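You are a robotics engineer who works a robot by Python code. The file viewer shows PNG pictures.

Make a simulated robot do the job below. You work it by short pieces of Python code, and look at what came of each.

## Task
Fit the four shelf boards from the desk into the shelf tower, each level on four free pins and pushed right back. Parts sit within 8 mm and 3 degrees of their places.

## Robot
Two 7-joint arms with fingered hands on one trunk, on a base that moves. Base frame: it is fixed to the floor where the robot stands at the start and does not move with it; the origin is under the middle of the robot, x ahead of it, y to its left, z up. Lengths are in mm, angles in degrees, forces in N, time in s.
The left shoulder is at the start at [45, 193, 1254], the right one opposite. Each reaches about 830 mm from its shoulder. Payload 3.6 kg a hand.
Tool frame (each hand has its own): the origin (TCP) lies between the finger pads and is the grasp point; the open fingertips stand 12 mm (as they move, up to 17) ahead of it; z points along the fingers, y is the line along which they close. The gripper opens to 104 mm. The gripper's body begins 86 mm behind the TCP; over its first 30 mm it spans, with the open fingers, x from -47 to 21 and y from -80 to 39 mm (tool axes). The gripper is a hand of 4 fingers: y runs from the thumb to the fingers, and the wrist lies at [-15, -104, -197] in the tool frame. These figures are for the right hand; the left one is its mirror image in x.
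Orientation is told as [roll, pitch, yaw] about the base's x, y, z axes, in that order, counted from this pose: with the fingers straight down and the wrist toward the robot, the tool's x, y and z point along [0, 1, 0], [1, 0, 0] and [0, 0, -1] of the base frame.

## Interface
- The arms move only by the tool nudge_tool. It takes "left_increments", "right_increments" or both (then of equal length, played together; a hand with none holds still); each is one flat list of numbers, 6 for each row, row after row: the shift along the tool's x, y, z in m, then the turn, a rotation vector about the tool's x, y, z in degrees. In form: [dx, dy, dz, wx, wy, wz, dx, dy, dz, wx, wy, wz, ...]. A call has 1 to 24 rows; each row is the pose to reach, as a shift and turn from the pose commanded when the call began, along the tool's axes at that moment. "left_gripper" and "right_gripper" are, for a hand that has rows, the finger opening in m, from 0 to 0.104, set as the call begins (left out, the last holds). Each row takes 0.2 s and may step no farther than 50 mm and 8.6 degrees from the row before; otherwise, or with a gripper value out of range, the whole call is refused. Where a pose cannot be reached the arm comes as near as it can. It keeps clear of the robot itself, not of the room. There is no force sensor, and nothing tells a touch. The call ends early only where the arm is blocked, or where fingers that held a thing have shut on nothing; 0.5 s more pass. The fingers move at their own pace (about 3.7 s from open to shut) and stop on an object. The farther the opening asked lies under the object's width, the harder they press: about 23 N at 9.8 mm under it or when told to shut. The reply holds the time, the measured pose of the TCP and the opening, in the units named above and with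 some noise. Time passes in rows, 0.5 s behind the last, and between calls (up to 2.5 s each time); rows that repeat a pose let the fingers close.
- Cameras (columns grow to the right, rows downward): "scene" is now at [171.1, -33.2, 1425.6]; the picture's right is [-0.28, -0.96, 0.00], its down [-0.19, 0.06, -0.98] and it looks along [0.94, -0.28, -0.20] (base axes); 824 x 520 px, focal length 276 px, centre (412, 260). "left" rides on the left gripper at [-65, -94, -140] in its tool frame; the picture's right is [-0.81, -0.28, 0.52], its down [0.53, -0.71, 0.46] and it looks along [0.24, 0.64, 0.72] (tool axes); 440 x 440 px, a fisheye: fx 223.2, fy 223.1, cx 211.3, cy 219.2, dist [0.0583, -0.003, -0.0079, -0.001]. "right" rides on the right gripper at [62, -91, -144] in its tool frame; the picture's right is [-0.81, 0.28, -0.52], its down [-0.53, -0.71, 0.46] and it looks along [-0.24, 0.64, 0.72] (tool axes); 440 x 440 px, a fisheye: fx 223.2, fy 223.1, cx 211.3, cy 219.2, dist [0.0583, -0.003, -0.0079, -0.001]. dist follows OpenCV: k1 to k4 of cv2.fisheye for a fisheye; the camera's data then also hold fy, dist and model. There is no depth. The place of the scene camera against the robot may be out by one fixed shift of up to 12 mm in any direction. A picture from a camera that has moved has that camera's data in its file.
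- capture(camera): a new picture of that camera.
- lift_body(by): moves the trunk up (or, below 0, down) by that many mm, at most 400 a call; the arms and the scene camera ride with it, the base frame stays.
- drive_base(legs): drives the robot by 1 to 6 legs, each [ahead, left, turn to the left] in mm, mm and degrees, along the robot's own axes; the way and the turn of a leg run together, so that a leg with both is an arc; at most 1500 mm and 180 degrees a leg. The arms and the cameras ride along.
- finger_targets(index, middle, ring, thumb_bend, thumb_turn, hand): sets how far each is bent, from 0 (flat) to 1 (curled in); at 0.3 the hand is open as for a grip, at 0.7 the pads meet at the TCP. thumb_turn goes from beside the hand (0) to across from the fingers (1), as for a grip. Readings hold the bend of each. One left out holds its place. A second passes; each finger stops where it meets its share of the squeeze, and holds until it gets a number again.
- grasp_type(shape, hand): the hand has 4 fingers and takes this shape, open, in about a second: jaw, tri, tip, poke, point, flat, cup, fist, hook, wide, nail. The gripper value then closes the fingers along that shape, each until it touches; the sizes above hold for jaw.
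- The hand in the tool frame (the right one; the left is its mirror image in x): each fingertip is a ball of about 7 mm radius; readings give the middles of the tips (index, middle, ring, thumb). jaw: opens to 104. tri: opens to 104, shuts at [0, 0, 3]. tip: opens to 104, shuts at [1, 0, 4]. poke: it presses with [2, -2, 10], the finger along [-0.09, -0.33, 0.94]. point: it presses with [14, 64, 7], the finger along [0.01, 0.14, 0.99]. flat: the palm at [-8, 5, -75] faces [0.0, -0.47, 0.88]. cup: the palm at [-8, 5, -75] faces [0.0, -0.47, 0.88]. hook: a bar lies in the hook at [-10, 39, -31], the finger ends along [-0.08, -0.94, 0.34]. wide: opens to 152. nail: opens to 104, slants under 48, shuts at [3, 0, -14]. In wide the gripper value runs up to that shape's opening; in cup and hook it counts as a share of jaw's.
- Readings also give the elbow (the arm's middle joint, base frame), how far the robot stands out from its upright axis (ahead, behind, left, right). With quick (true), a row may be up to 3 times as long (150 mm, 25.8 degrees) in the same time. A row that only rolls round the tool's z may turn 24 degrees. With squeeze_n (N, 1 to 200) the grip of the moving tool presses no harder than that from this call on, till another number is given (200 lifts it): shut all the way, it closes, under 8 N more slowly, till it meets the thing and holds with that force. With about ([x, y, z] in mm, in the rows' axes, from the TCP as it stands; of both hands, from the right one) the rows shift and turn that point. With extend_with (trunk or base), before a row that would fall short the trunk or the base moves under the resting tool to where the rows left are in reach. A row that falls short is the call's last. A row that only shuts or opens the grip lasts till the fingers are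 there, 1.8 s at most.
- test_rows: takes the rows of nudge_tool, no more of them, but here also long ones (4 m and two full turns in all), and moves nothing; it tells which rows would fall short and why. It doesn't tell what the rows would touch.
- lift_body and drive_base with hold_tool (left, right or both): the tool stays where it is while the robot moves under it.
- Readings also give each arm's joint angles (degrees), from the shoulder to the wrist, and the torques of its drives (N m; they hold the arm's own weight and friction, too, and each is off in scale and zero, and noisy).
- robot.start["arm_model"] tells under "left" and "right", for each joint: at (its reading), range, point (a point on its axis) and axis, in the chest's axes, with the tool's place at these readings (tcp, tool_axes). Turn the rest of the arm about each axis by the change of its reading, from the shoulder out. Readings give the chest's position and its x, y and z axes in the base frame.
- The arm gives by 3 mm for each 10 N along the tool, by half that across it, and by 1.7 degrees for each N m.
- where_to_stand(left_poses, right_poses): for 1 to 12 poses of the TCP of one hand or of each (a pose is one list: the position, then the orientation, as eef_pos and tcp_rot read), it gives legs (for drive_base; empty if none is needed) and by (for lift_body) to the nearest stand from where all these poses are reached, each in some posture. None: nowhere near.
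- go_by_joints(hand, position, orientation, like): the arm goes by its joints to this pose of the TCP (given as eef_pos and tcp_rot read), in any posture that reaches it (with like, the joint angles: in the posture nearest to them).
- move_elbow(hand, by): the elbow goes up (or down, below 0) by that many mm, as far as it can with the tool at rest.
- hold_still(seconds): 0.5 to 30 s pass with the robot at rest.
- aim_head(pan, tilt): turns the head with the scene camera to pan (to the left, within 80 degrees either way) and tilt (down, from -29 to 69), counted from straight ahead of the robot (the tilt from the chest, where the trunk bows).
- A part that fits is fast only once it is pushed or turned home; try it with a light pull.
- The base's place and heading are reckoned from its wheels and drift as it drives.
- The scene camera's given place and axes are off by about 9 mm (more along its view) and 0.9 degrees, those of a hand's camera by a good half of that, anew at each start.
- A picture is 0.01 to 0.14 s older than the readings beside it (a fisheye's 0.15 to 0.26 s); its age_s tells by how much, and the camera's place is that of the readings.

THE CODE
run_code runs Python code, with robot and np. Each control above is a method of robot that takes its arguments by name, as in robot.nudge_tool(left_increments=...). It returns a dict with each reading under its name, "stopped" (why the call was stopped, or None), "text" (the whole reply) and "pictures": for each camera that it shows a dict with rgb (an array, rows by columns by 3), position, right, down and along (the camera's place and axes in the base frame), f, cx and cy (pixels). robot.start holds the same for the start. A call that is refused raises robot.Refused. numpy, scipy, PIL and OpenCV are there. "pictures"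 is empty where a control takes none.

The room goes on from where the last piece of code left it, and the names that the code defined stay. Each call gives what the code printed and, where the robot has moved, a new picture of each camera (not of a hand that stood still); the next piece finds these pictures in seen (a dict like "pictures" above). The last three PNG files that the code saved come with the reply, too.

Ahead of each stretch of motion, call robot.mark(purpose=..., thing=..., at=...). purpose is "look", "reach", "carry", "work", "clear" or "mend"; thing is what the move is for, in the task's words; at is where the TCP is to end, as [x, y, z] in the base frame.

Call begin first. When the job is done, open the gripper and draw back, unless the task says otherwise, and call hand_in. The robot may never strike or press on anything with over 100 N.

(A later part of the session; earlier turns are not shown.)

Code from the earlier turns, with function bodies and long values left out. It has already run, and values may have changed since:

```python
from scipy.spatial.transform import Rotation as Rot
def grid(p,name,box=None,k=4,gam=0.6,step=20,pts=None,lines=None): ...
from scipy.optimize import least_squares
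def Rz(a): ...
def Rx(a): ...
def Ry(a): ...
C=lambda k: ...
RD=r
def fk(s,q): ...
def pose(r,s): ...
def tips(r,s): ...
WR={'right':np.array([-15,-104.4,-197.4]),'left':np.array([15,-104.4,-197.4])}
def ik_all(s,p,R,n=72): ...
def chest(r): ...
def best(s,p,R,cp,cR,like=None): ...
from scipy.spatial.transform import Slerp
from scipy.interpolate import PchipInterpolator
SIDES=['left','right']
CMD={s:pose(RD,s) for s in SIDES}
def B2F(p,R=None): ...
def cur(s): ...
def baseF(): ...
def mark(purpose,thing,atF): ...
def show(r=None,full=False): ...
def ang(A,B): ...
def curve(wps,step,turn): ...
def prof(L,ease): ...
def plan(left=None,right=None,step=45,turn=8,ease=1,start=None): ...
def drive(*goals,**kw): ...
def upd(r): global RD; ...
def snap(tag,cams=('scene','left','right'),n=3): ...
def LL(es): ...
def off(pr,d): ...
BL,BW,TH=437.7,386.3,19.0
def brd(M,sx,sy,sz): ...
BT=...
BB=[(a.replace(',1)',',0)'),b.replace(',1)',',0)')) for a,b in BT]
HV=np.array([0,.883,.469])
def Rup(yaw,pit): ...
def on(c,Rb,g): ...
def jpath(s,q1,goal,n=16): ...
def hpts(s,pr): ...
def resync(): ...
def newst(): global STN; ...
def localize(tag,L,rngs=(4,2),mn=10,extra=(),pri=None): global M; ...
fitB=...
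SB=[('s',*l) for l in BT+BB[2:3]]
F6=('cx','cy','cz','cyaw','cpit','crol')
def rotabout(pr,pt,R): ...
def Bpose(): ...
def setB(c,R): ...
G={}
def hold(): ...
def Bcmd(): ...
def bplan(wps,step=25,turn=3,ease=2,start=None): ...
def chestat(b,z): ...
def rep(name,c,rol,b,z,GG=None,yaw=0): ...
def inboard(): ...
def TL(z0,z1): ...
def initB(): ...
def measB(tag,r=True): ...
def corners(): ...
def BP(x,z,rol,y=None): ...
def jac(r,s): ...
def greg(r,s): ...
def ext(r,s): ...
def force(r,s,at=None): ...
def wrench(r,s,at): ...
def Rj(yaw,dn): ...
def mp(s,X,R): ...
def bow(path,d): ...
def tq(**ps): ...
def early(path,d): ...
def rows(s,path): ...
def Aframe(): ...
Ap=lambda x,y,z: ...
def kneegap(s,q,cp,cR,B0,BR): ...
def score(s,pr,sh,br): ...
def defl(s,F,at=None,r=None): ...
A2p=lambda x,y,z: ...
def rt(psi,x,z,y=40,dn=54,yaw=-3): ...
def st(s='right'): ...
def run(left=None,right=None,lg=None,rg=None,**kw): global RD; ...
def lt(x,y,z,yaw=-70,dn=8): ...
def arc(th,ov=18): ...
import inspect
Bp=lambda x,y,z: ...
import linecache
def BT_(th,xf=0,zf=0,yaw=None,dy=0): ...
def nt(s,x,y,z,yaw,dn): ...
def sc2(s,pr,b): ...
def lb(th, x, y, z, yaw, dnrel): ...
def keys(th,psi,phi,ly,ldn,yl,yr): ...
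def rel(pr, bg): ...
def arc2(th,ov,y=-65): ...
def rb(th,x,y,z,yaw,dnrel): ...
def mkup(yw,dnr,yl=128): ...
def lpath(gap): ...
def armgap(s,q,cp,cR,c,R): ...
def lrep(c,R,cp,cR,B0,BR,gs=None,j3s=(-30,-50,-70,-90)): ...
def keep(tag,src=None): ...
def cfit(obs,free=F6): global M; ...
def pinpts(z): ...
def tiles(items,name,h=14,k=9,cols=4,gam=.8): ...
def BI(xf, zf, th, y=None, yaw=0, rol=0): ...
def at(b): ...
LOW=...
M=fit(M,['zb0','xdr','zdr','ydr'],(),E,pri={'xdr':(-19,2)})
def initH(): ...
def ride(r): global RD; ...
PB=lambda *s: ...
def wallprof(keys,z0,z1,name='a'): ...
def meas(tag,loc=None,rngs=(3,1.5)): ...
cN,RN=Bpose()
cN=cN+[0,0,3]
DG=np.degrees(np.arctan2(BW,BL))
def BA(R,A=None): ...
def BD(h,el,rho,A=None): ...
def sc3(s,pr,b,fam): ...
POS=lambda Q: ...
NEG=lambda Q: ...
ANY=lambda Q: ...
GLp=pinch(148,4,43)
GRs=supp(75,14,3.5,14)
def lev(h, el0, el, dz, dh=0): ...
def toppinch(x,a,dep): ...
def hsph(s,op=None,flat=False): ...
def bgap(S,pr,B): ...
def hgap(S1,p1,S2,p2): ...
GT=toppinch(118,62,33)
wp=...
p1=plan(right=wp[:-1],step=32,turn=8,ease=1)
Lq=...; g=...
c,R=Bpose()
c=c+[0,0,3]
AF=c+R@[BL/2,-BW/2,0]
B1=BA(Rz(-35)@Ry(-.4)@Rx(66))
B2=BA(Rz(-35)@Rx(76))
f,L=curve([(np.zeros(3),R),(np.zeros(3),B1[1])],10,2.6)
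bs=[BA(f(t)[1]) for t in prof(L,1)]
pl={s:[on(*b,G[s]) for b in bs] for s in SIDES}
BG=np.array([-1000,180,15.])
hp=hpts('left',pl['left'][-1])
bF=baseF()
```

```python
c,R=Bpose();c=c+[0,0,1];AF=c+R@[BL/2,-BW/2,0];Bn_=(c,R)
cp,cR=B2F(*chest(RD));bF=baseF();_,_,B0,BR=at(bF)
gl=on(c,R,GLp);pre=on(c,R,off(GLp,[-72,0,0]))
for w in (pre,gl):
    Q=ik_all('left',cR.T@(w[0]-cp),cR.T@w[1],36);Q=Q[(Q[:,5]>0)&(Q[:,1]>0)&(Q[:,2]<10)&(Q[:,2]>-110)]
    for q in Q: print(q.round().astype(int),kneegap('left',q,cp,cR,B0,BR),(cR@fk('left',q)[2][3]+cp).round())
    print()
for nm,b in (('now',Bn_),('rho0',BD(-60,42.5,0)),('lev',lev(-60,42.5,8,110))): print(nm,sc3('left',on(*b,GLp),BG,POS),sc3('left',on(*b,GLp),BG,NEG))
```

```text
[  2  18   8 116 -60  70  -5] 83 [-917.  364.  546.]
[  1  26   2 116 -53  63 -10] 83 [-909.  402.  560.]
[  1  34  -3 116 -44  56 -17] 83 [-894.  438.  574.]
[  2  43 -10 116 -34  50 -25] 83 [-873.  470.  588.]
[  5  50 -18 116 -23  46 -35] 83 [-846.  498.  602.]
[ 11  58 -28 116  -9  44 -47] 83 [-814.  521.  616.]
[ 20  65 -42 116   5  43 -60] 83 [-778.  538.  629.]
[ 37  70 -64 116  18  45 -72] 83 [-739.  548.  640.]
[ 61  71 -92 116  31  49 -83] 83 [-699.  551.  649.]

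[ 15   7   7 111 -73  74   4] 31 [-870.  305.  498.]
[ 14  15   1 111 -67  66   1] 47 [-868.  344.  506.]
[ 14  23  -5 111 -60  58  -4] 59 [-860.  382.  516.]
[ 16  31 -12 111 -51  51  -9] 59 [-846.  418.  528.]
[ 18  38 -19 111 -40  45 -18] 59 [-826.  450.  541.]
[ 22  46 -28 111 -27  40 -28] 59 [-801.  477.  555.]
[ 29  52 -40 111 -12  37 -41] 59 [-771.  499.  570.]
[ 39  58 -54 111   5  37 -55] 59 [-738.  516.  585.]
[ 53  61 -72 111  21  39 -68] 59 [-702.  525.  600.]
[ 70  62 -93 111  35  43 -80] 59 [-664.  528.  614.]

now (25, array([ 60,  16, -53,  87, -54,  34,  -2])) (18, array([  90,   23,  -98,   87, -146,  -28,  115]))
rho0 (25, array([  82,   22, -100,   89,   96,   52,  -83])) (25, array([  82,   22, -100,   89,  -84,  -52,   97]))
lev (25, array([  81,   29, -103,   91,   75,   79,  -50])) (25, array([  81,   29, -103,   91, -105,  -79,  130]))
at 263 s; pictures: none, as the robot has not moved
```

```python
q1=best('left',*pre,cp,cR,like=np.array([20,65,-42,116,5,43,-60.]))[0]
W_=jpath('left',q1,pre);Sl=hsph('left',58);Sr=hsph('right',15)
pl=plan(left=W_,step=40,turn=8.2,ease=1);print(len(pl['left']),tq(**pl),[bgap(Sl,w,Bn_) for w in pl['left']],min(hgap(Sl,w,Sr,cur('right')) for w in pl['left']))
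print(np.array([w[0] for w in pl['left'][::4]]).round())
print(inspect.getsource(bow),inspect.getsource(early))
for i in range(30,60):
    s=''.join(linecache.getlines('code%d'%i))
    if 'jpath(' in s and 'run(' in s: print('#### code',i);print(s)
```

```text
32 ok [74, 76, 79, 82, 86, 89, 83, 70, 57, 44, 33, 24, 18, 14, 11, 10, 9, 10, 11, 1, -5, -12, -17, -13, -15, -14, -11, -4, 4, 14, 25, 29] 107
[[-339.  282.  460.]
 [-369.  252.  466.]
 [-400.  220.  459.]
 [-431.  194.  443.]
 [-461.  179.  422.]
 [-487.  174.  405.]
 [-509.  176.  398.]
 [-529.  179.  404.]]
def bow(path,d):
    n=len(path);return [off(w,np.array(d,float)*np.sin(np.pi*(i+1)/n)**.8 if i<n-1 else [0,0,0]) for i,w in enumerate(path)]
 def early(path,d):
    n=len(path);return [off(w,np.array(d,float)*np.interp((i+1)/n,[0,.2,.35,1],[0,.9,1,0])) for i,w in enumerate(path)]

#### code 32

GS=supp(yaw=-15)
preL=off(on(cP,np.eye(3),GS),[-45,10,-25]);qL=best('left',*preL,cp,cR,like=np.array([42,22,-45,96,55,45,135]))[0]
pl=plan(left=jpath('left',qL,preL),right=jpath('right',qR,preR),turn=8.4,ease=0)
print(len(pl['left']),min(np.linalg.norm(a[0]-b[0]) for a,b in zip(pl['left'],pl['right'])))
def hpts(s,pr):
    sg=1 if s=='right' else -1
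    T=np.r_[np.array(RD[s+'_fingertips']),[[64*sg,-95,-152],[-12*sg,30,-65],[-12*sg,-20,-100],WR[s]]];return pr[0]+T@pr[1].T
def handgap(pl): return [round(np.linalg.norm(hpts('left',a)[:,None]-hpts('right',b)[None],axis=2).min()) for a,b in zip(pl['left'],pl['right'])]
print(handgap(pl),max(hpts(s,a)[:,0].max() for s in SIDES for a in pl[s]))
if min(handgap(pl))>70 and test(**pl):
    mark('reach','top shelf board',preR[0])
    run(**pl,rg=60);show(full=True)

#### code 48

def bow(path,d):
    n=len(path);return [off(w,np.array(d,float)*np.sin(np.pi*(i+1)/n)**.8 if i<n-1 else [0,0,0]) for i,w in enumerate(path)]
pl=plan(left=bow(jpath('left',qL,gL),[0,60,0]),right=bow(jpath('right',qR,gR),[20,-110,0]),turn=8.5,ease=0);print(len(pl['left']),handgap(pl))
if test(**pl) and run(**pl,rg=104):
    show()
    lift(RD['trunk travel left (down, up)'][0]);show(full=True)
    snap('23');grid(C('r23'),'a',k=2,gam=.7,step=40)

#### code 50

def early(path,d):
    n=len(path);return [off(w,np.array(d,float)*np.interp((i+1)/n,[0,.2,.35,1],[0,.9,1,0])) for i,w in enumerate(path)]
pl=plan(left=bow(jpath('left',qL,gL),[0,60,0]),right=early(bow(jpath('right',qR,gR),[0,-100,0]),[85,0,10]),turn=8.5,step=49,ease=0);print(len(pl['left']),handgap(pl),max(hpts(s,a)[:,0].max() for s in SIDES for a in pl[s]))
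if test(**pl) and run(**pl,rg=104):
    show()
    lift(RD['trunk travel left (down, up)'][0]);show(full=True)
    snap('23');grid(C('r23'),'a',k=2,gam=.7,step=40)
at 263 s; pictures: scene
```

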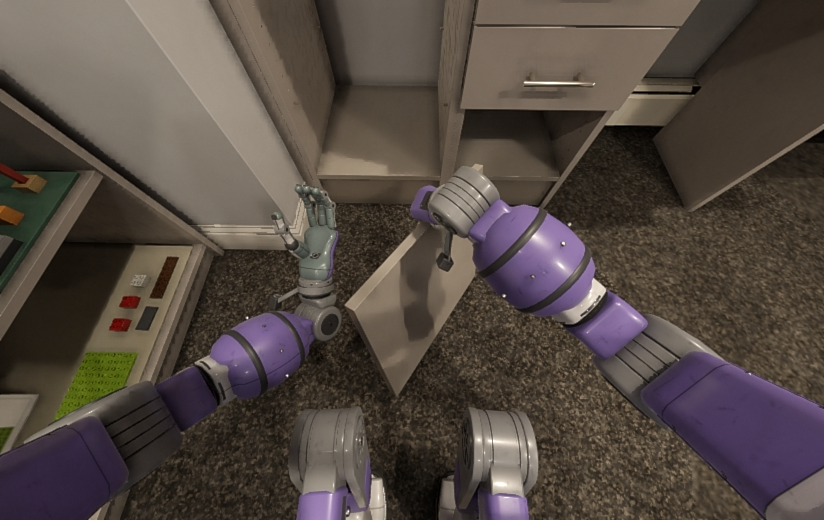

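```python
def shape(path,ts,ds):
    n=len(path);f=PchipInterpolator([0,*ts,1],np.array([[0,0,0],*ds,[0,0,0]],float));return [off(w,f((i+1)/n)) for i,w in enumerate(path)]
pl=plan(left=shape(W_,[.4,.7,.88],[[-5,35,0],[-22,52,5],[-18,24,3]]),step=40,turn=8.4,ease=1)
gaps=[bgap(Sl,w,Bn_) for w in pl['left']]
pm=B2F(*pose(RD,'right'))[0];gr=(pm+[0,0,2],cur('right')[1]);pl['right']=[gr]*len(pl['left'])
print(len(gaps),tq(**pl),gaps,max((w[0]+Sl[:,:3]@w[1].T)[:,1].max() for w in pl['left']))
mark('mend','shelf board',gl[0])
if min(gaps)>15 and tq(**pl)=='ok' and run(**pl):
    show();snap('51',n=2);setB(*Bn_)
    Lq=[('s',*BB[1]),('s',*BT[1]),('s',*BT[2]),('s',*BB[2]),('s',*BT[3])]+[('r',*b) for b in (BT[0],BT[3])]+[('l',*b) for b in BB]
    E=fitB('51',Lq,free=F6,rngs=(3,2),pri=PB(4,4,4,1,1,1));inboard()
    grid(C('s51'),'a',(250,130,540,420),k=3,gam=.7,lines=LL(BT+BB),pts=B2F(tips(RD,'left')));grid(C('l51'),'b',k=2,gam=.7,lines=LL(BB+BT[2:3]))
```

```text
31 ok [75, 81, 88, 94, 101, 108, 96, 84, 73, 63, 54, 48, 44, 42, 40, 40, 42, 45, 37, 32, 29, 27, 26, 24, 22, 21, 22, 23, 24, 28, 29] 410.8117694766094
t 269.8 stopped None base [-883.5   72.2    0.7] chest [-736.   72.  788.] bow 47.6 travel [0.0, 537.0] out [643.0, 289.0, 520.0, 344.0]
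  left [-540.4  169.4  420. ] err [ 1.8 -8.7  6.1] [-1.6  1.   0.9] w 59.3 bend [0.48, 0.48, 0.47, 0.46, 1.0] elbow [-824.  509.  610.] 
      q [8.9, 55.0, -25.6, 116.7, -12.2, 43.1, -43.8] tq [-0.91, 8.08, 2.78, 5.65, 0.32, 0.87, -0.05]
  right [-290.8   11.4  345.3] err [ 1.8 -2.2  0. ] [-0.1  0.   0. ] w 10.4 bend [0.67, 0.66, 0.65, 0.62, 1.0] elbow [-581. -201.  505.] 
      q [71.0, 18.8, -47.1, 102.0, 10.0, -77.0, -17.5] tq [9.13, -0.58, 3.15, 6.19, 0.32, -0.01, 0.41]
  ! left joints allow a turn about the tool's z of [70.0, -50.0]
  ! right joints allow a turn about the tool's z of [60.0, -140.0]
cx=-382.32±0.35; cy=34.42±0.23; cz=223.28±0.58; cyaw=-33.36±0.06; cpit=11.40±0.17; crol=74.38±0.08 rms 0.34
l51 brd(M,1,1,0) | brd(M,1,-1,0) 25 -0.59 0.37
left [[-236.7, 149.1, 52.2], [-237.5, 167.0, 51.6], [-242.2, 183.3, 52.3], [-239.0, 151.8, -21.9]]
right [[61.3, 132.6, -4.1], [75.3, 144.7, -5.4], [86.2, 158.1, -4.7], [63.1, 137.4, 23.7]]
hn [[-5.9, 64.2, 54.9], [12.0, 64.6, 55.3], [28.6, 64.0, 51.6], [-0.3, -1.7, 88.5]] cam [-380.9   76.6  -71.7] wrist [-440.1  149.9  -86.3]
at 270 s; pictures: scene, left, a.png, b.png
```

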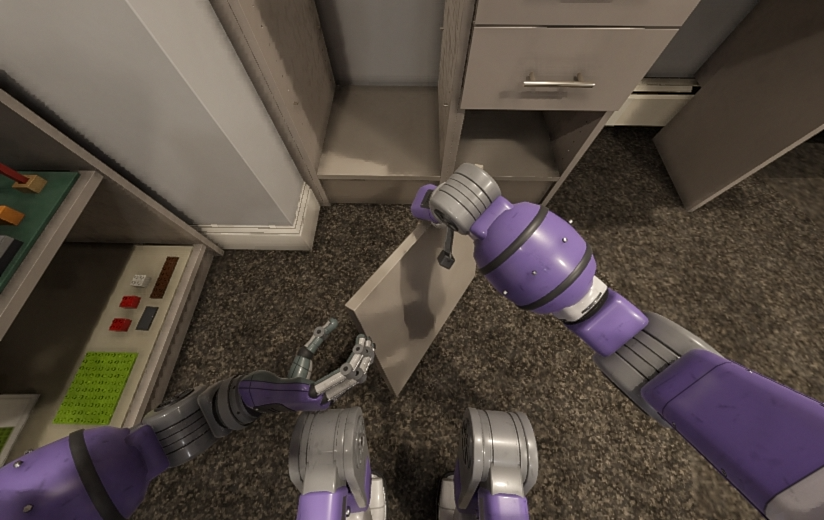

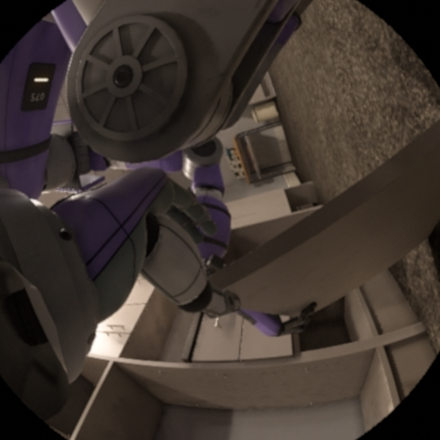

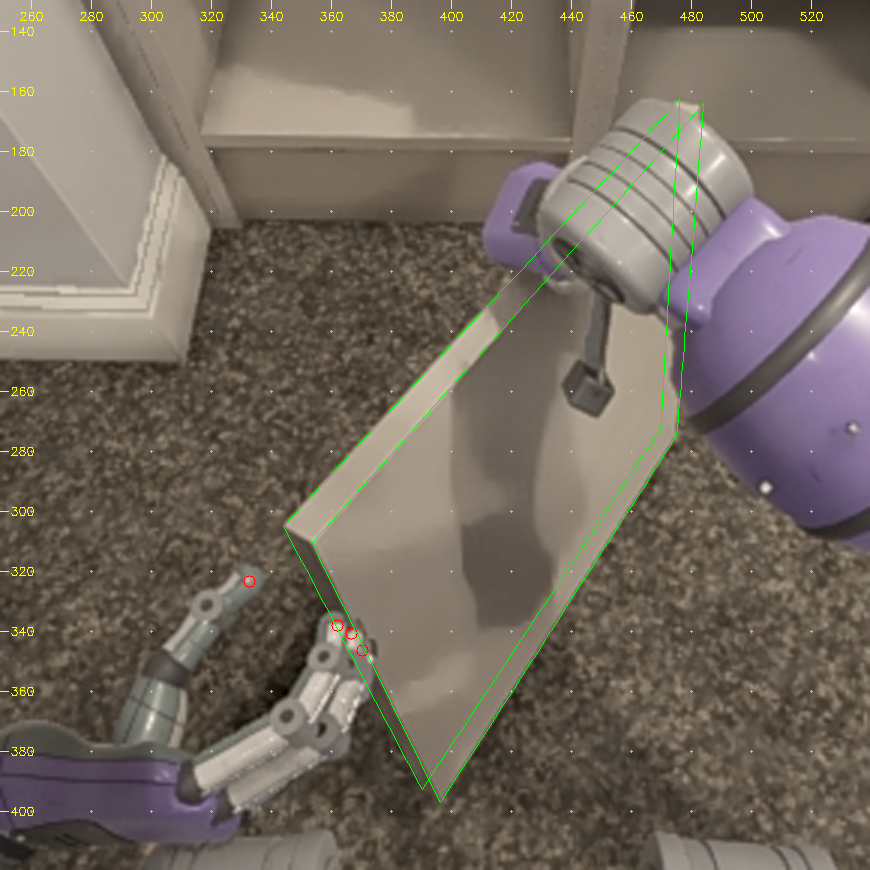

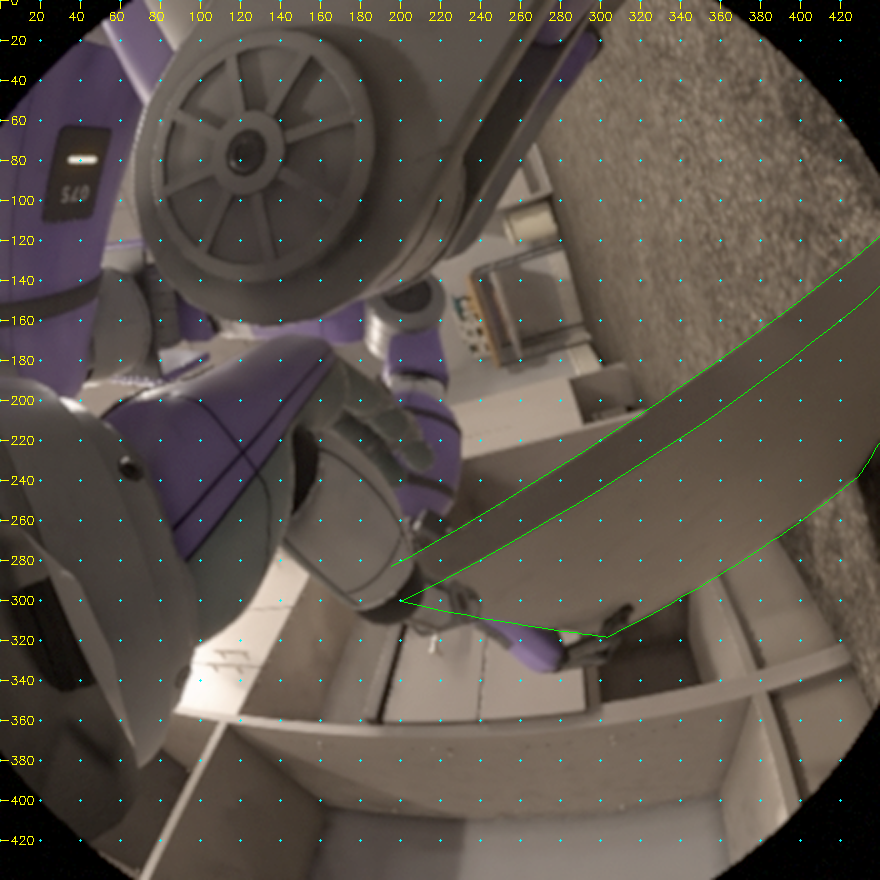

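```python
CMD['left']=pose(RD,'left');c,R=Bpose();AF=c+R@[BL/2,-BW/2,0]
gl=on(c,R,GLp);p2=plan(left=[gl],step=22,ease=1)
if tq(**p2)=='ok' and run(**p2,lg=42) and run(left=[gl],lg=0):
    inboard();print(RD['left_width'])
    if 8<RD['left_width']<20:
        hold();B3=BA(Rz(M['cyaw'])@Ry(15.5)@Rx(M['crol']))
        pl=plan(**{s:[on(*B3,G[s])] for s in SIDES},step=10,turn=2)
        if tq(**pl)=='ok' and run(**pl):
            show();st();st('left');snap('52',n=2);setB(*B3)
            E=fitB('52',Lq,free=F6,rngs=(4,2),pri=PB(4,4,4,1,1,1));inboard();print(brd(M,-1,-1,0),brd(M,1,-1,0))
            grid(C('s52'),'a',(250,130,540,420),k=3,gam=.7,lines=LL(BT+BB))
```

```text
left [[-172.8, 144.9, 21.9], [-173.9, 160.5, 22.4], [-178.6, 178.2, 23.2], [-174.4, 150.4, -6.4]]
right [[62.7, 135.1, -5.8], [72.8, 144.7, -6.3], [84.4, 159.4, -5.6], [62.5, 137.7, 22.4]]
hn [[-5.5, 44.1, 65.6], [10.1, 44.6, 65.4], [28.1, 43.7, 62.0], [0.1, 18.7, 78.0]] cam [-316.5   76.5  -82.1] wrist [-375.7  150.3  -94.2]
15.0
hold {'left': array([-175.9,  148. ,    9.5]), 'right': array([ 60.6, 140.2,   6.1])} [-142.7   13.7  -91. ] [-26.8   7.2  56.3]
t 274.5 stopped None base [-883.5   72.2    0.7] chest [-736.   72.  788.] bow 47.6 travel [0.0, 537.0] out [664.0, 290.0, 508.0, 351.0]
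  left [-462.4  125.6  420.9] err [-1.6  2.8 -1.3] [ 0.3 -0.2  0.5] w 13.8 bend [0.67, 0.66, 0.66, 0.63, 1.0] elbow [-759.  502.  573.] 
      q [31.6, 52.7, -38.2, 117.3, -19.6, 27.7, -27.8] tq [5.22, 5.63, 4.28, 7.86, 0.74, 1.4, -0.1]
  right [-271.8   -0.   350.8] err [-0.1  0.2 -0.1] [-0.2  0.3  0.2] w 11.2 bend [0.67, 0.66, 0.67, 0.62, 1.0] elbow [-565. -203.  515.] 
      q [74.2, 19.4, -43.7, 98.0, 18.3, -76.7, -21.4] tq [12.01, -0.26, 4.78, 6.41, -0.29, 1.0, 0.14]
  ! left joints allow a turn about the tool's z of [30.0, -60.0]
  ! right joints allow a turn about the tool's z of [70.0, -120.0]
t 274.5 err [-0.1  0.2 -0.1] [-0.2  0.3  0.2] tau [ 1.  -0.5  0.6  1.1 -0.2  0.5  0.1] F [1.6 0.9 1.9] tips [[171.2, 40.0, 342.1], [183.8, 33.1, 347.6], [197.3, 27.9, 359.2], [156.8, 17.6, 351.3]] [0.67, 0.66, 0.67, 0.62, 1.0]
t 274.5 err [-1.6  2.8 -1.3] [ 0.3 -0.2  0.5] tau [ 2.  -2.1  0.6  2.   0.5  0.7 -0.1] F [ 2.4 -3.   5. ] tips [[-19.2, 155.8, 418.1], [-14.5, 157.4, 433.5], [-12.4, 160.4, 449.6], [-3.2, 180.0, 416.4]] [0.67, 0.66, 0.66, 0.63, 1.0]
cx=-368.41±0.33; cy=27.16±0.24; cz=232.87±0.55; cyaw=-34.31±0.06; cpit=14.42±0.17; crol=74.67±0.08 rms 0.45
s52 brd(M,1,1,0) | brd(M,-1,1,0) 19 0.5 0.35
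s52 brd(M,1,1,1) | brd(M,-1,1,1) 16 0.02 0.62
l52 brd(M,1,1,0) | brd(M,1,-1,0) 24 -0.76 0.27
left [[-171.8, 145.8, 24.3], [-172.9, 162.0, 24.4], [-177.2, 178.0, 24.9], [-173.6, 151.4, -4.2]]
right [[61.6, 134.9, -5.7], [73.8, 144.0, -5.6], [84.4, 159.3, -5.7], [61.6, 137.1, 22.5]]
hn [[-5.6, 43.2, 65.7], [10.6, 43.3, 65.4], [26.8, 42.1, 62.3], [0.2, 17.7, 78.6]] cam [-318.5   79.2  -75.2] wrist [-376.8  153.8  -86.2]
[-610.568  130.631  106.959] [-260.434 -108.342   -2.036]
at 274 s; pictures: scene, right, left, a.png
```

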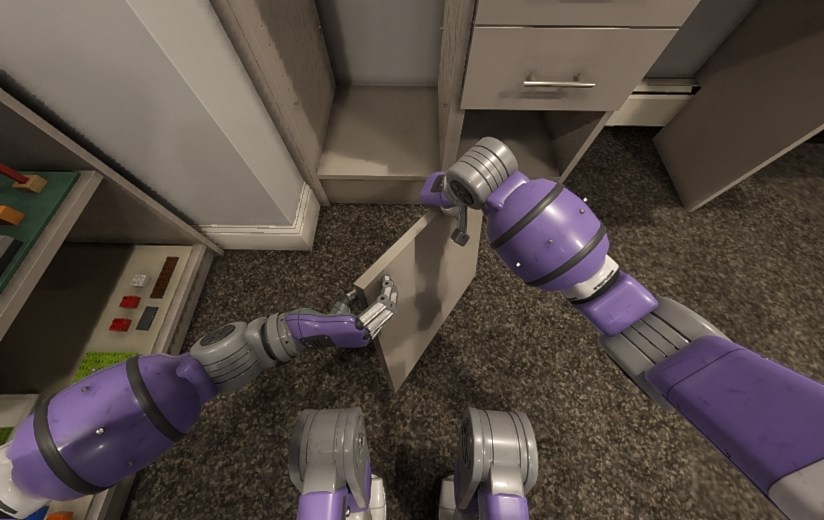

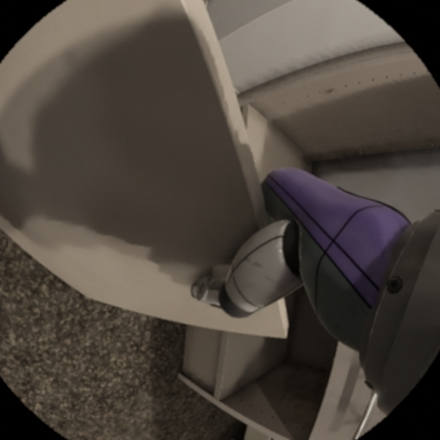

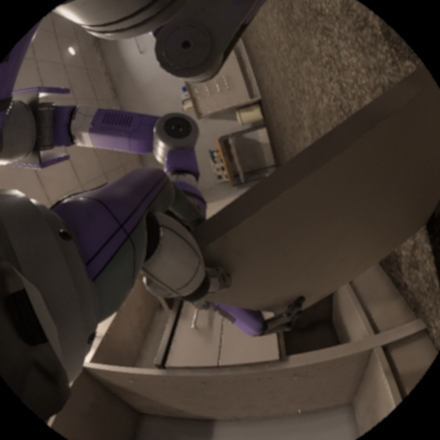

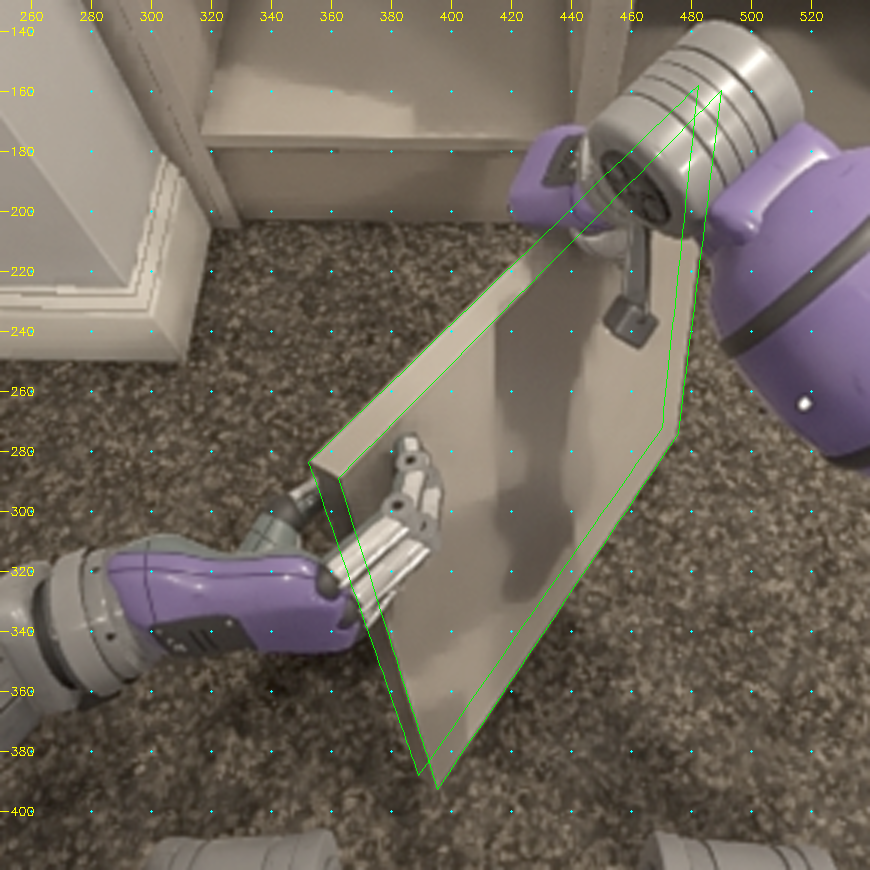

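```python
BG=np.array([-1000,180,15.])
t_=tq(left=[rel(cur('left'),BG)],right=[rel(cur('right'),BG)]);print(t_)
if t_=='ok':
    drive(BG,hold_tool='both');show();st();st('left')
    newst();snap('53',n=2)
    LOW=[l for l in LOW if 'zb0' not in l[1]]
    E=localize('53',LOW,rngs=(4,2,1.5))
    p,Rh=cur('left');R=Rh@G['left'][1].T;setB(p-R@G['left'][0],R)
    E=fitB('53',Lq,free=F6,rngs=(5,3,2),pri=PB(5,5,5,1.5,1.5,1.5));inboard();print(brd(M,-1,-1,0),brd(M,1,-1,0),baseF())
    grid(C('s53'),'a',(250,0,700,420),k=3,gam=.7,lines=LL(BT+BB+[l[1:] for l in LOW]))
```

```text
ok
t 278.3 stopped None base [-1003.4   178.3    14.5] chest [-857.  216.  789.] bow 47.6 travel [0.0, 536.0] out [717.0, 289.0, 344.0, 470.0]
  left [-464.7  121.8  419.7] err [0. 0. 0.] [0. 0. 0.] w 13.8 bend [0.67, 0.66, 0.66, 0.63, 1.0] elbow [-762.  520.  515.] 
      q [77.1, 20.3, -73.6, 90.4, -32.4, 18.1, -5.9] tq [12.95, -2.84, 6.18, 8.32, 0.68, 0.52, -0.07]
  right [-274.    -7.   350.3] err [0. 0. 0.] [0. 0. 0.] w 11.2 bend [0.67, 0.66, 0.66, 0.62, 1.0] elbow [-622. -136.  570.] 
      q [73.6, 42.9, -27.0, 82.1, 41.6, -61.5, -37.1] tq [13.21, 8.04, 6.46, 5.53, 0.03, 0.78, 0.12]
t 278.3 err [0. 0. 0.] [0. 0. 0.] tau [1.9 0.7 0.8 1.2 0.  0.3 0.1] F [-0.7  0.5  4.1] tips [[168.6, 33.1, 341.6], [181.1, 26.2, 347.0], [194.6, 20.8, 358.6], [155.2, 10.4, 351.4]] [0.67, 0.66, 0.66, 0.62, 1.0]
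t 278.3 err [0. 0. 0.] [0. 0. 0.] tau [ 2.1 -2.5  1.   2.5  0.4  0.1 -0.1] F [ 2.8 -3.3  4.5] tips [[-21.9, 152.2, 416.8], [-17.1, 153.6, 432.2], [-14.5, 156.1, 450.1], [-5.6, 176.2, 415.3]] [0.67, 0.66, 0.66, 0.63, 1.0]
yaw10=-8.57±0.12; ox10=431.64±1.15; oy10=-94.81±0.62 rms 0.35
cx=-371.10±1.27; cy=29.60±0.69; cz=236.01±1.61; cyaw=-34.36±0.09; cpit=14.57±0.30; crol=75.05±0.10 rms 0.4
s53 brd(M,1,1,0) | brd(M,-1,1,0) 18 0.61 0.29
l53 brd(M,1,1,0) | brd(M,-1,1,0) 16 0.54 0.36
left [[-169.3, 141.8, 22.3], [-170.4, 158.0, 22.5], [-174.4, 175.8, 23.5], [-171.0, 147.4, -6.2]]
right [[65.7, 132.2, -6.4], [78.0, 141.4, -6.3], [88.5, 156.7, -6.6], [66.8, 135.6, 21.5]]
hn [[-5.6, 43.2, 65.7], [10.6, 43.3, 65.4], [28.6, 42.7, 62.2], [0.2, 17.7, 78.6]] cam [-316.1   75.5  -77.2] wrist [-374.2  150.4  -88.4]
[-612.818  134.514  110.457] [-263.116 -104.577    0.346] [-1002.705   179.541    14.873]
at 278 s; pictures: scene, right, left, a.png
```

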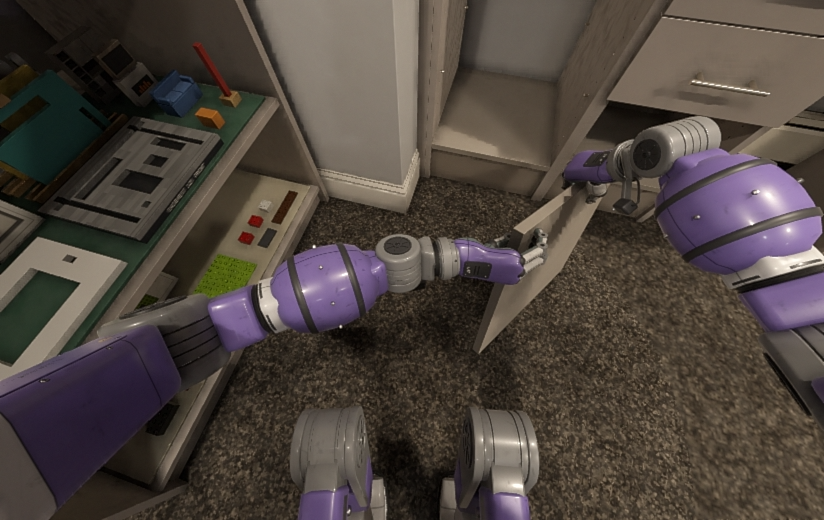

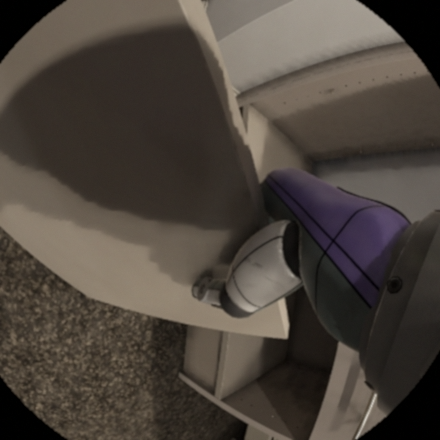

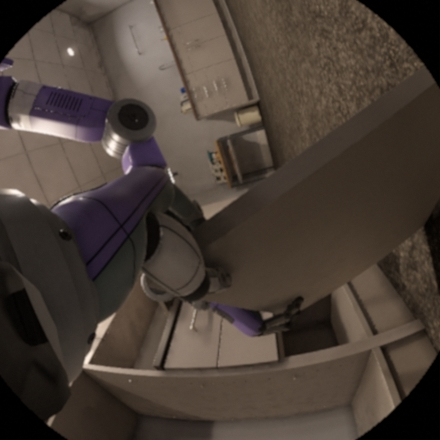

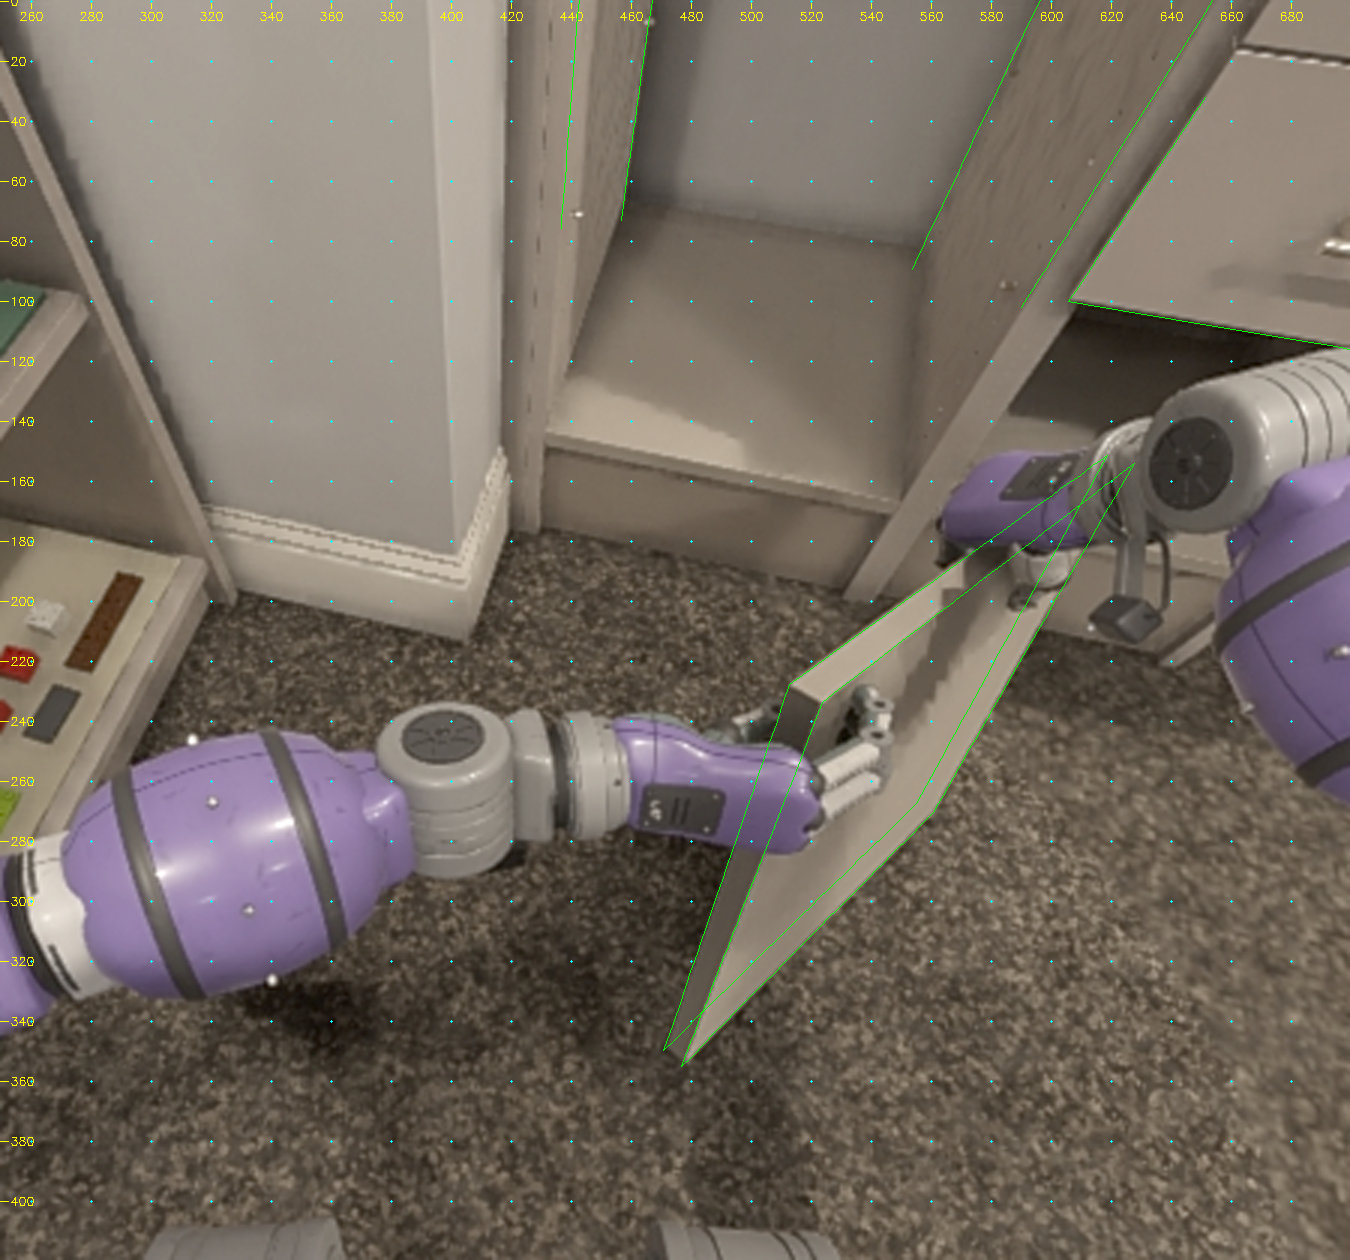

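```python
c,R=Bpose();AF=c+R@[BL/2,-BW/2,0];hold();GLp=G['left'];h0,e0,r0_=Rot.from_matrix(R@Rz(-DG)).as_euler('ZYX',degrees=True);print(h0,e0,r0_)
bF=baseF();cp,cR,B0,BR=at(bF)
def wp_(s,wb,R): return (B0+BR@np.array(wb,float)-R@WR[s],R)
def wb_(s,pr): return ((pr[0]+pr[1]@WR[s]-B0)@BR).round()
def kgap(S,pr):
    X=(pr[0]+S[:,:3]@pr[1].T-B0)@BR;d=X-[180,0,370];d[:,1]=abs(d[:,1])-108
    return round((np.hypot(np.maximum(np.hypot(d[:,0],d[:,2])-62,0),np.maximum(abs(d[:,1])-52,0))-S[:,3]).min())
Sf=hsph('right',flat=True);Sl=hsph('left',15)
BM=(-61,53,-4);BE=(-60,42.5,0)
print('final',wb_('right',on(*BD(*BE),GRs)),'mid',wb_('right',on(*BD(*BM),GRs)),'now',wb_('right',cur('right')))
up0=off(cur('right'),-cur('right')[1][:,2]*78);print(wb_('right',up0))
tw=[on(*BD(h0+(BM[0]-h0)*u,e0+(BM[1]-e0)*u,r0_+(BM[2]-r0_)*u),GLp) for u in np.linspace(0,1,9)[1:]]
Rm=on(*BD(*BM),GRs)[1]
def pitched(R,a): return R@Rx(a)
print('finger dir',(Rm@HV).round(2),(pitched(Rm,25)@HV).round(2),(pitched(Rm,-25)@HV).round(2))
W2=wp_('right',(400,-190,500),pitched(Rm,-35));W3=wp_('right',(375,-170,390),pitched(Rm,-22))
W4=on(*BD(-60.5,48,-2),off(GRs,[-35,0,-30]));W5=on(*BD(*BE),off(GRs,[0,0,-10]))
pa=plan(left=tw,right=[W2],start={'right':up0},step=40,turn=8)
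pb=plan(left=[on(*BD(*BM),GLp),on(*BD(*BE),GLp)],right=[W3,W4,W5],start={'left':tw[-1],'right':W2},step=30,turn=6)
n=len(pb['left']);us=np.clip((np.arange(1,n+1)/n-.35)/.65,0,1);us=us*us*(3-2*us);pb['left']=[on(*BD(*(np.array(BM)+(np.array(BE)-BM)*u)),GLp) for u in us]
def bfrom(pr,g): R=pr[1]@g[1].T;return pr[0]-R@g[0],R
for p in (pa,pb):
    print(len(p['left']))
    print(' board',[bgap(Sf,r,bfrom(l,GLp)) for l,r in zip(p['left'],p['right'])]);print(' hand',[hgap(Sf,r,Sl,l) for l,r in zip(p['left'],p['right'])]);print(' knee',[kgap(Sf,r) for r in p['right']],min(kgap(Sl,l) for l in p['left']))
    print(' q',[sc3('right',r,bF,NEG) for r in p['right'][::3]])
LV=[lev(-60,42.5,e,dz) for e,dz in ((34,20),(25,45),(8,110))]
print(tq(left=[cur('left')]+pa['left']+pb['left'],right=[up0]+pa['right']+pb['right']))
print(tq(left=[cur('left')]+pa['left'][2::3]+pb['left'][1::2]+[on(*b,GLp) for b in LV],right=[up0]+pa['right'][2::3]+pb['right'][1::2]+[on(*b,GRs) for b in LV]))
```

```text
hold {'left': array([-173.2,  147.1,   10.1]), 'right': array([ 66.9, 138.9,   4.8])} [-144.6   14.7  -89.4] [-26.8   7.2  56.3]
-51.17400701288824 53.84035375312922 64.970879287422
final [ 380. -141.  241.] mid [ 395. -195.  313.] now [ 578. -347.  558.]
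[ 571. -311.  627.]
finger dir [ 0.89  0.1  -0.45] [ 0.97 -0.19 -0.14] [ 0.64  0.37 -0.67]
12
 board [14, 26, 12, -3, -8, -14, -13, -13, -15, -19, -31, -22]
 hand [34, 27, 28, 31, 30, 12, 0, -9, -17, -25, -12, -3]
 knee [307, 290, 276, 263, 248, 233, 219, 208, 190, 170, 151, 142] 123
 q [(25, array([ 91,  56, -54,  97,  47, -62, -18])), (25, array([ 96,  58, -71, 108,  30, -60, -16])), (25, array([ 83,  55, -66, 115,  10, -64, -27])), (25, array([ 73,  53, -65, 117,  -9, -62, -41]))]
10
 board [-12, -13, 8, 24, 24, 17, 8, 3, 6, 8]
 hand [4, 0, -7, 1, 12, 22, 30, 38, 56, 68]
 knee [130, 107, 88, 75, 67, 63, 65, 77, 107, 125] 74
 q [(25, array([ 67,  51, -66, 114, -22, -59, -45])), (25, array([ 61,  40, -69,  95, -47, -65, -28])), (22, array([  79,   31, -106,   78,  -41,  -93,   -6])), (19, array([  73,   12, -103,   39,  -44,  -89,    3]))]
ok
ok
at 278 s; pictures: scene
```

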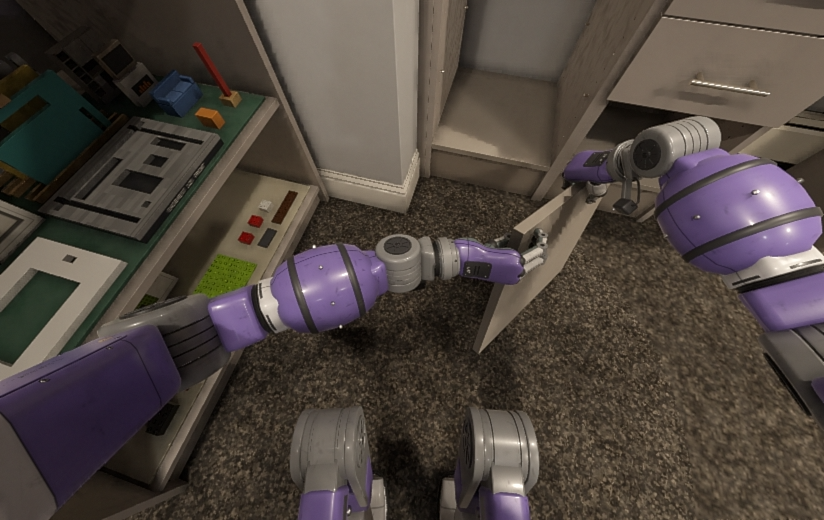

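```python
from scipy.interpolate import CubicSpline
def sdf(X,B):
    d=abs((X-B[0])@B[1]-[0,0,TH/2])-[BL/2,BW/2,TH/2];return np.linalg.norm(np.maximum(d,0),axis=1)+np.minimum(d.max(1),0)
def kd(X):
    d=(X-B0)@BR-[180,0,370];d[:,1]=abs(d[:,1])-108;d[:,0]=np.maximum(d[:,0],0)
    return np.hypot(np.maximum(np.hypot(d[:,0],d[:,2])-62,0),np.maximum(abs(d[:,1])-52,0))
N=32;ts=np.linspace(0,1,N+1);sm=lambda u:(lambda v:v*v*(3-2*v))(np.clip(u,0,1))
BM=(-64,52,-4)
Bs=[BD(*(np.array([h0,e0,r0_])+(np.array(BM)-[h0,e0,r0_])*sm((t-.05)/.55)+(np.array(BE)-BM)*sm((t-.68)/.32))) for t in ts];Ls=[on(*b,GLp) for b in Bs]
LX=[l[0]+Sl[:,:3]@l[1].T for l in Ls];shR=cp+cR@[20,-192.6,0]
Rref=W5[1];enc=lambda pr:np.r_[pr[0]+pr[1]@WR['right'],Rot.from_matrix(pr[1]@Rref.T).as_rotvec()*250]
e_0,e_1=enc(up0),enc(W5);tk=[0,.2,.4,.6,.8,1]
def dec(x):
    V=CubicSpline(tk,np.r_[[e_0],x.reshape(-1,6),[e_1]],bc_type='natural')(ts);Rs=Rot.from_rotvec(V[:,3:]/250).as_matrix()@Rref
    return V,[(v[:3]-R_@WR['right'],R_) for v,R_ in zip(V,Rs)]
def res(x):
    V,W=dec(x);r=[np.diff(V,axis=0).ravel()*.12]
    for i in range(1,N):
        X=W[i][0]+Sf[:,:3]@W[i][1].T;m=min(32,8+(N-i)*3.5,14+i*6)
        r+=[np.maximum(m-(sdf(X,Bs[i])-Sf[:,3]),0),np.maximum(30-(np.linalg.norm(X[:,None]-LX[i][None],axis=2)-Sf[:,3,None]-Sl[None,:,3]).min(1),0),np.maximum(38-(kd(X)-Sf[:,3]),0),np.maximum(50-X[:,2],0)]
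        d=np.linalg.norm(V[i,:3]-shR);r.append([max(0,300-d),max(0,d-580)])
    return np.concatenate(r)
sols_=[]
for hd in (-10,40,90):
    Rd=Rup(hd,-88)
    x0=np.array([enc(wp_('right',w,R_)) for w,R_ in [((440,-400,640),Slerp([0,1],Rot.from_matrix([up0[1],Rd]))(.5).as_matrix()),((330,-380,560),Rd),((335,-200,430),Rd),((350,-150,310),Slerp([0,1],Rot.from_matrix([Rd,Rref]))(.6).as_matrix())]]).ravel()
    so=least_squares(res,x0,max_nfev=40,diff_step=1e-3);V,W=dec(so.x);sols_.append((so.cost,W))
    print(hd,round(so.cost),[bgap(Sf,w,b) for w,b in zip(W,Bs)],min(hgap(Sf,w,Sl,l) for w,l in zip(W,Ls)),min(kgap(Sf,w) for w in W),max(np.linalg.norm(a[0]-b[0]) for a,b in zip(W,W[1:])).round(),round(max(ang(a[1],b[1]) for a,b in zip(W,W[1:])),1),tq(left=Ls,right=W))
    print('   ',[(wb_('right',w).tolist(),(w[1]@HV).round(1).tolist()) for w in W[4::5]])
```

```text
-10 308 [11, 45, 51, 45, 36, 31, 41, 50, 64, 76, 77, 67, 48, 32, 32, 37, 39, 39, 39, 36, 37, 32, 32, 32, 35, 34, 31, 27, 22, 22, 17, 11, 8] 33 54 35.0 8.3 ok
    [([540.0, -379.0, 694.0], [0.3, 0.6, -0.7]), ([480.0, -397.0, 679.0], [-0.2, 0.6, -0.8]), ([409.0, -334.0, 581.0], [-0.5, 0.4, -0.8]), ([362.0, -245.0, 492.0], [-0.3, 0.3, -0.9]), ([348.0, -176.0, 383.0], [0.1, 0.2, -1.0]), ([362.0, -143.0, 284.0], [0.7, 0.1, -0.7])]
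40 278 [11, 39, 46, 42, 35, 40, 53, 68, 81, 91, 97, 95, 87, 76, 64, 52, 42, 39, 32, 33, 33, 32, 35, 38, 40, 37, 33, 29, 25, 21, 17, 11, 8] 30 48 45.0 8.4 ok
    [([496.0, -294.0, 701.0], [0.1, 0.8, -0.6]), ([443.0, -282.0, 706.0], [-0.3, 0.8, -0.6]), ([411.0, -257.0, 610.0], [-0.3, 0.6, -0.8]), ([361.0, -203.0, 484.0], [0.0, 0.4, -0.9]), ([344.0, -166.0, 368.0], [0.4, 0.2, -0.9]), ([360.0, -144.0, 278.0], [0.8, 0.1, -0.6])]
90 473 [11, 38, 43, 39, 34, 31, 31, 42, 54, 60, 58, 47, 32, 40, 69, 78, 44, 31, 32, 46, 44, 32, 31, 39, 45, 47, 46, 42, 36, 32, 19, 11, 8] 29 37 44.0 10.3 ok
    [([481.0, -353.0, 644.0], [0.6, 0.6, -0.6]), ([353.0, -384.0, 613.0], [0.3, 0.7, -0.6]), ([269.0, -347.0, 541.0], [-0.0, 0.7, -0.7]), ([293.0, -239.0, 462.0], [-0.3, 0.7, -0.7]), ([351.0, -160.0, 334.0], [0.1, 0.7, -0.7]), ([378.0, -135.0, 253.0], [0.8, 0.4, -0.5])]
at 278 s; pictures: scene
```

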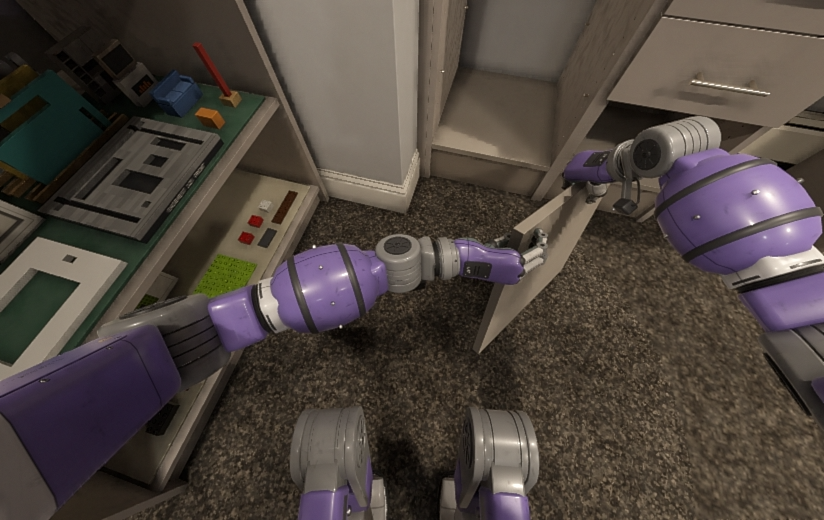

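```python
W=sols_[1][1]
B1s=[BD(*(np.array([h0,e0,r0_])+(np.array(BM)-[h0,e0,r0_])*u)) for u in prof(11,2)];L1=[on(*b,GLp) for b in B1s];R1=W[3:16]
g1=[bgap(Sf,w,b) for w,b in zip(R1,B1s)];g2=[hgap(Sf,w,Sl,l) for w,l in zip(R1,L1)];print(len(L1),len(R1),g1,g2)
g0=cur('right');zt=g0[1][:,2]
Rel=[g0,g0,off(g0,-zt*3),off(g0,-zt*15),off(g0,-zt*45),up0,W[1],W[2]]
mark('mend','shelf board',W5[0])
if min(g1)>20 and min(g2)>15 and tq(left=[cur('left')]*8+L1,right=Rel+R1)=='ok' and run(right=Rel,rg=64):
    upd(robot.finger_targets(index=0,middle=0,ring=0,thumb_bend=0,thumb_turn=0,hand='right'));print(RD['left_width']);st('left')
    if run(left=L1,right=R1):
        show();st('left');snap('54',n=2);setB(*B1s[-1])
        Lq=SB+[('l',*b) for b in BB[1:]]+[('l',*BT[2])]
        E=fitB('54',Lq,free=F6,rngs=(6,3,2),pri=PB(8,8,8,3,3,3));inboard();c,R=Bpose();print(Rot.from_matrix(R@Rz(-DG)).as_euler('ZYX',degrees=True),brd(M,1,-1,0))
        grid(C('s54'),'a',(380,150,720,450),k=3,gam=.7,lines=LL(BT+BB));grid(C('l54'),'b',k=2,gam=.7,lines=LL(BB+BT[2:3]))
```

```text
13 13 [41, 32, 38, 52, 71, 89, 101, 106, 103, 95, 84, 71, 59] [61, 51, 27, 29, 30, 30, 32, 27, 29, 30, 13, 28, 49]
at 278 s; pictures: none, as the robot has not moved
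```

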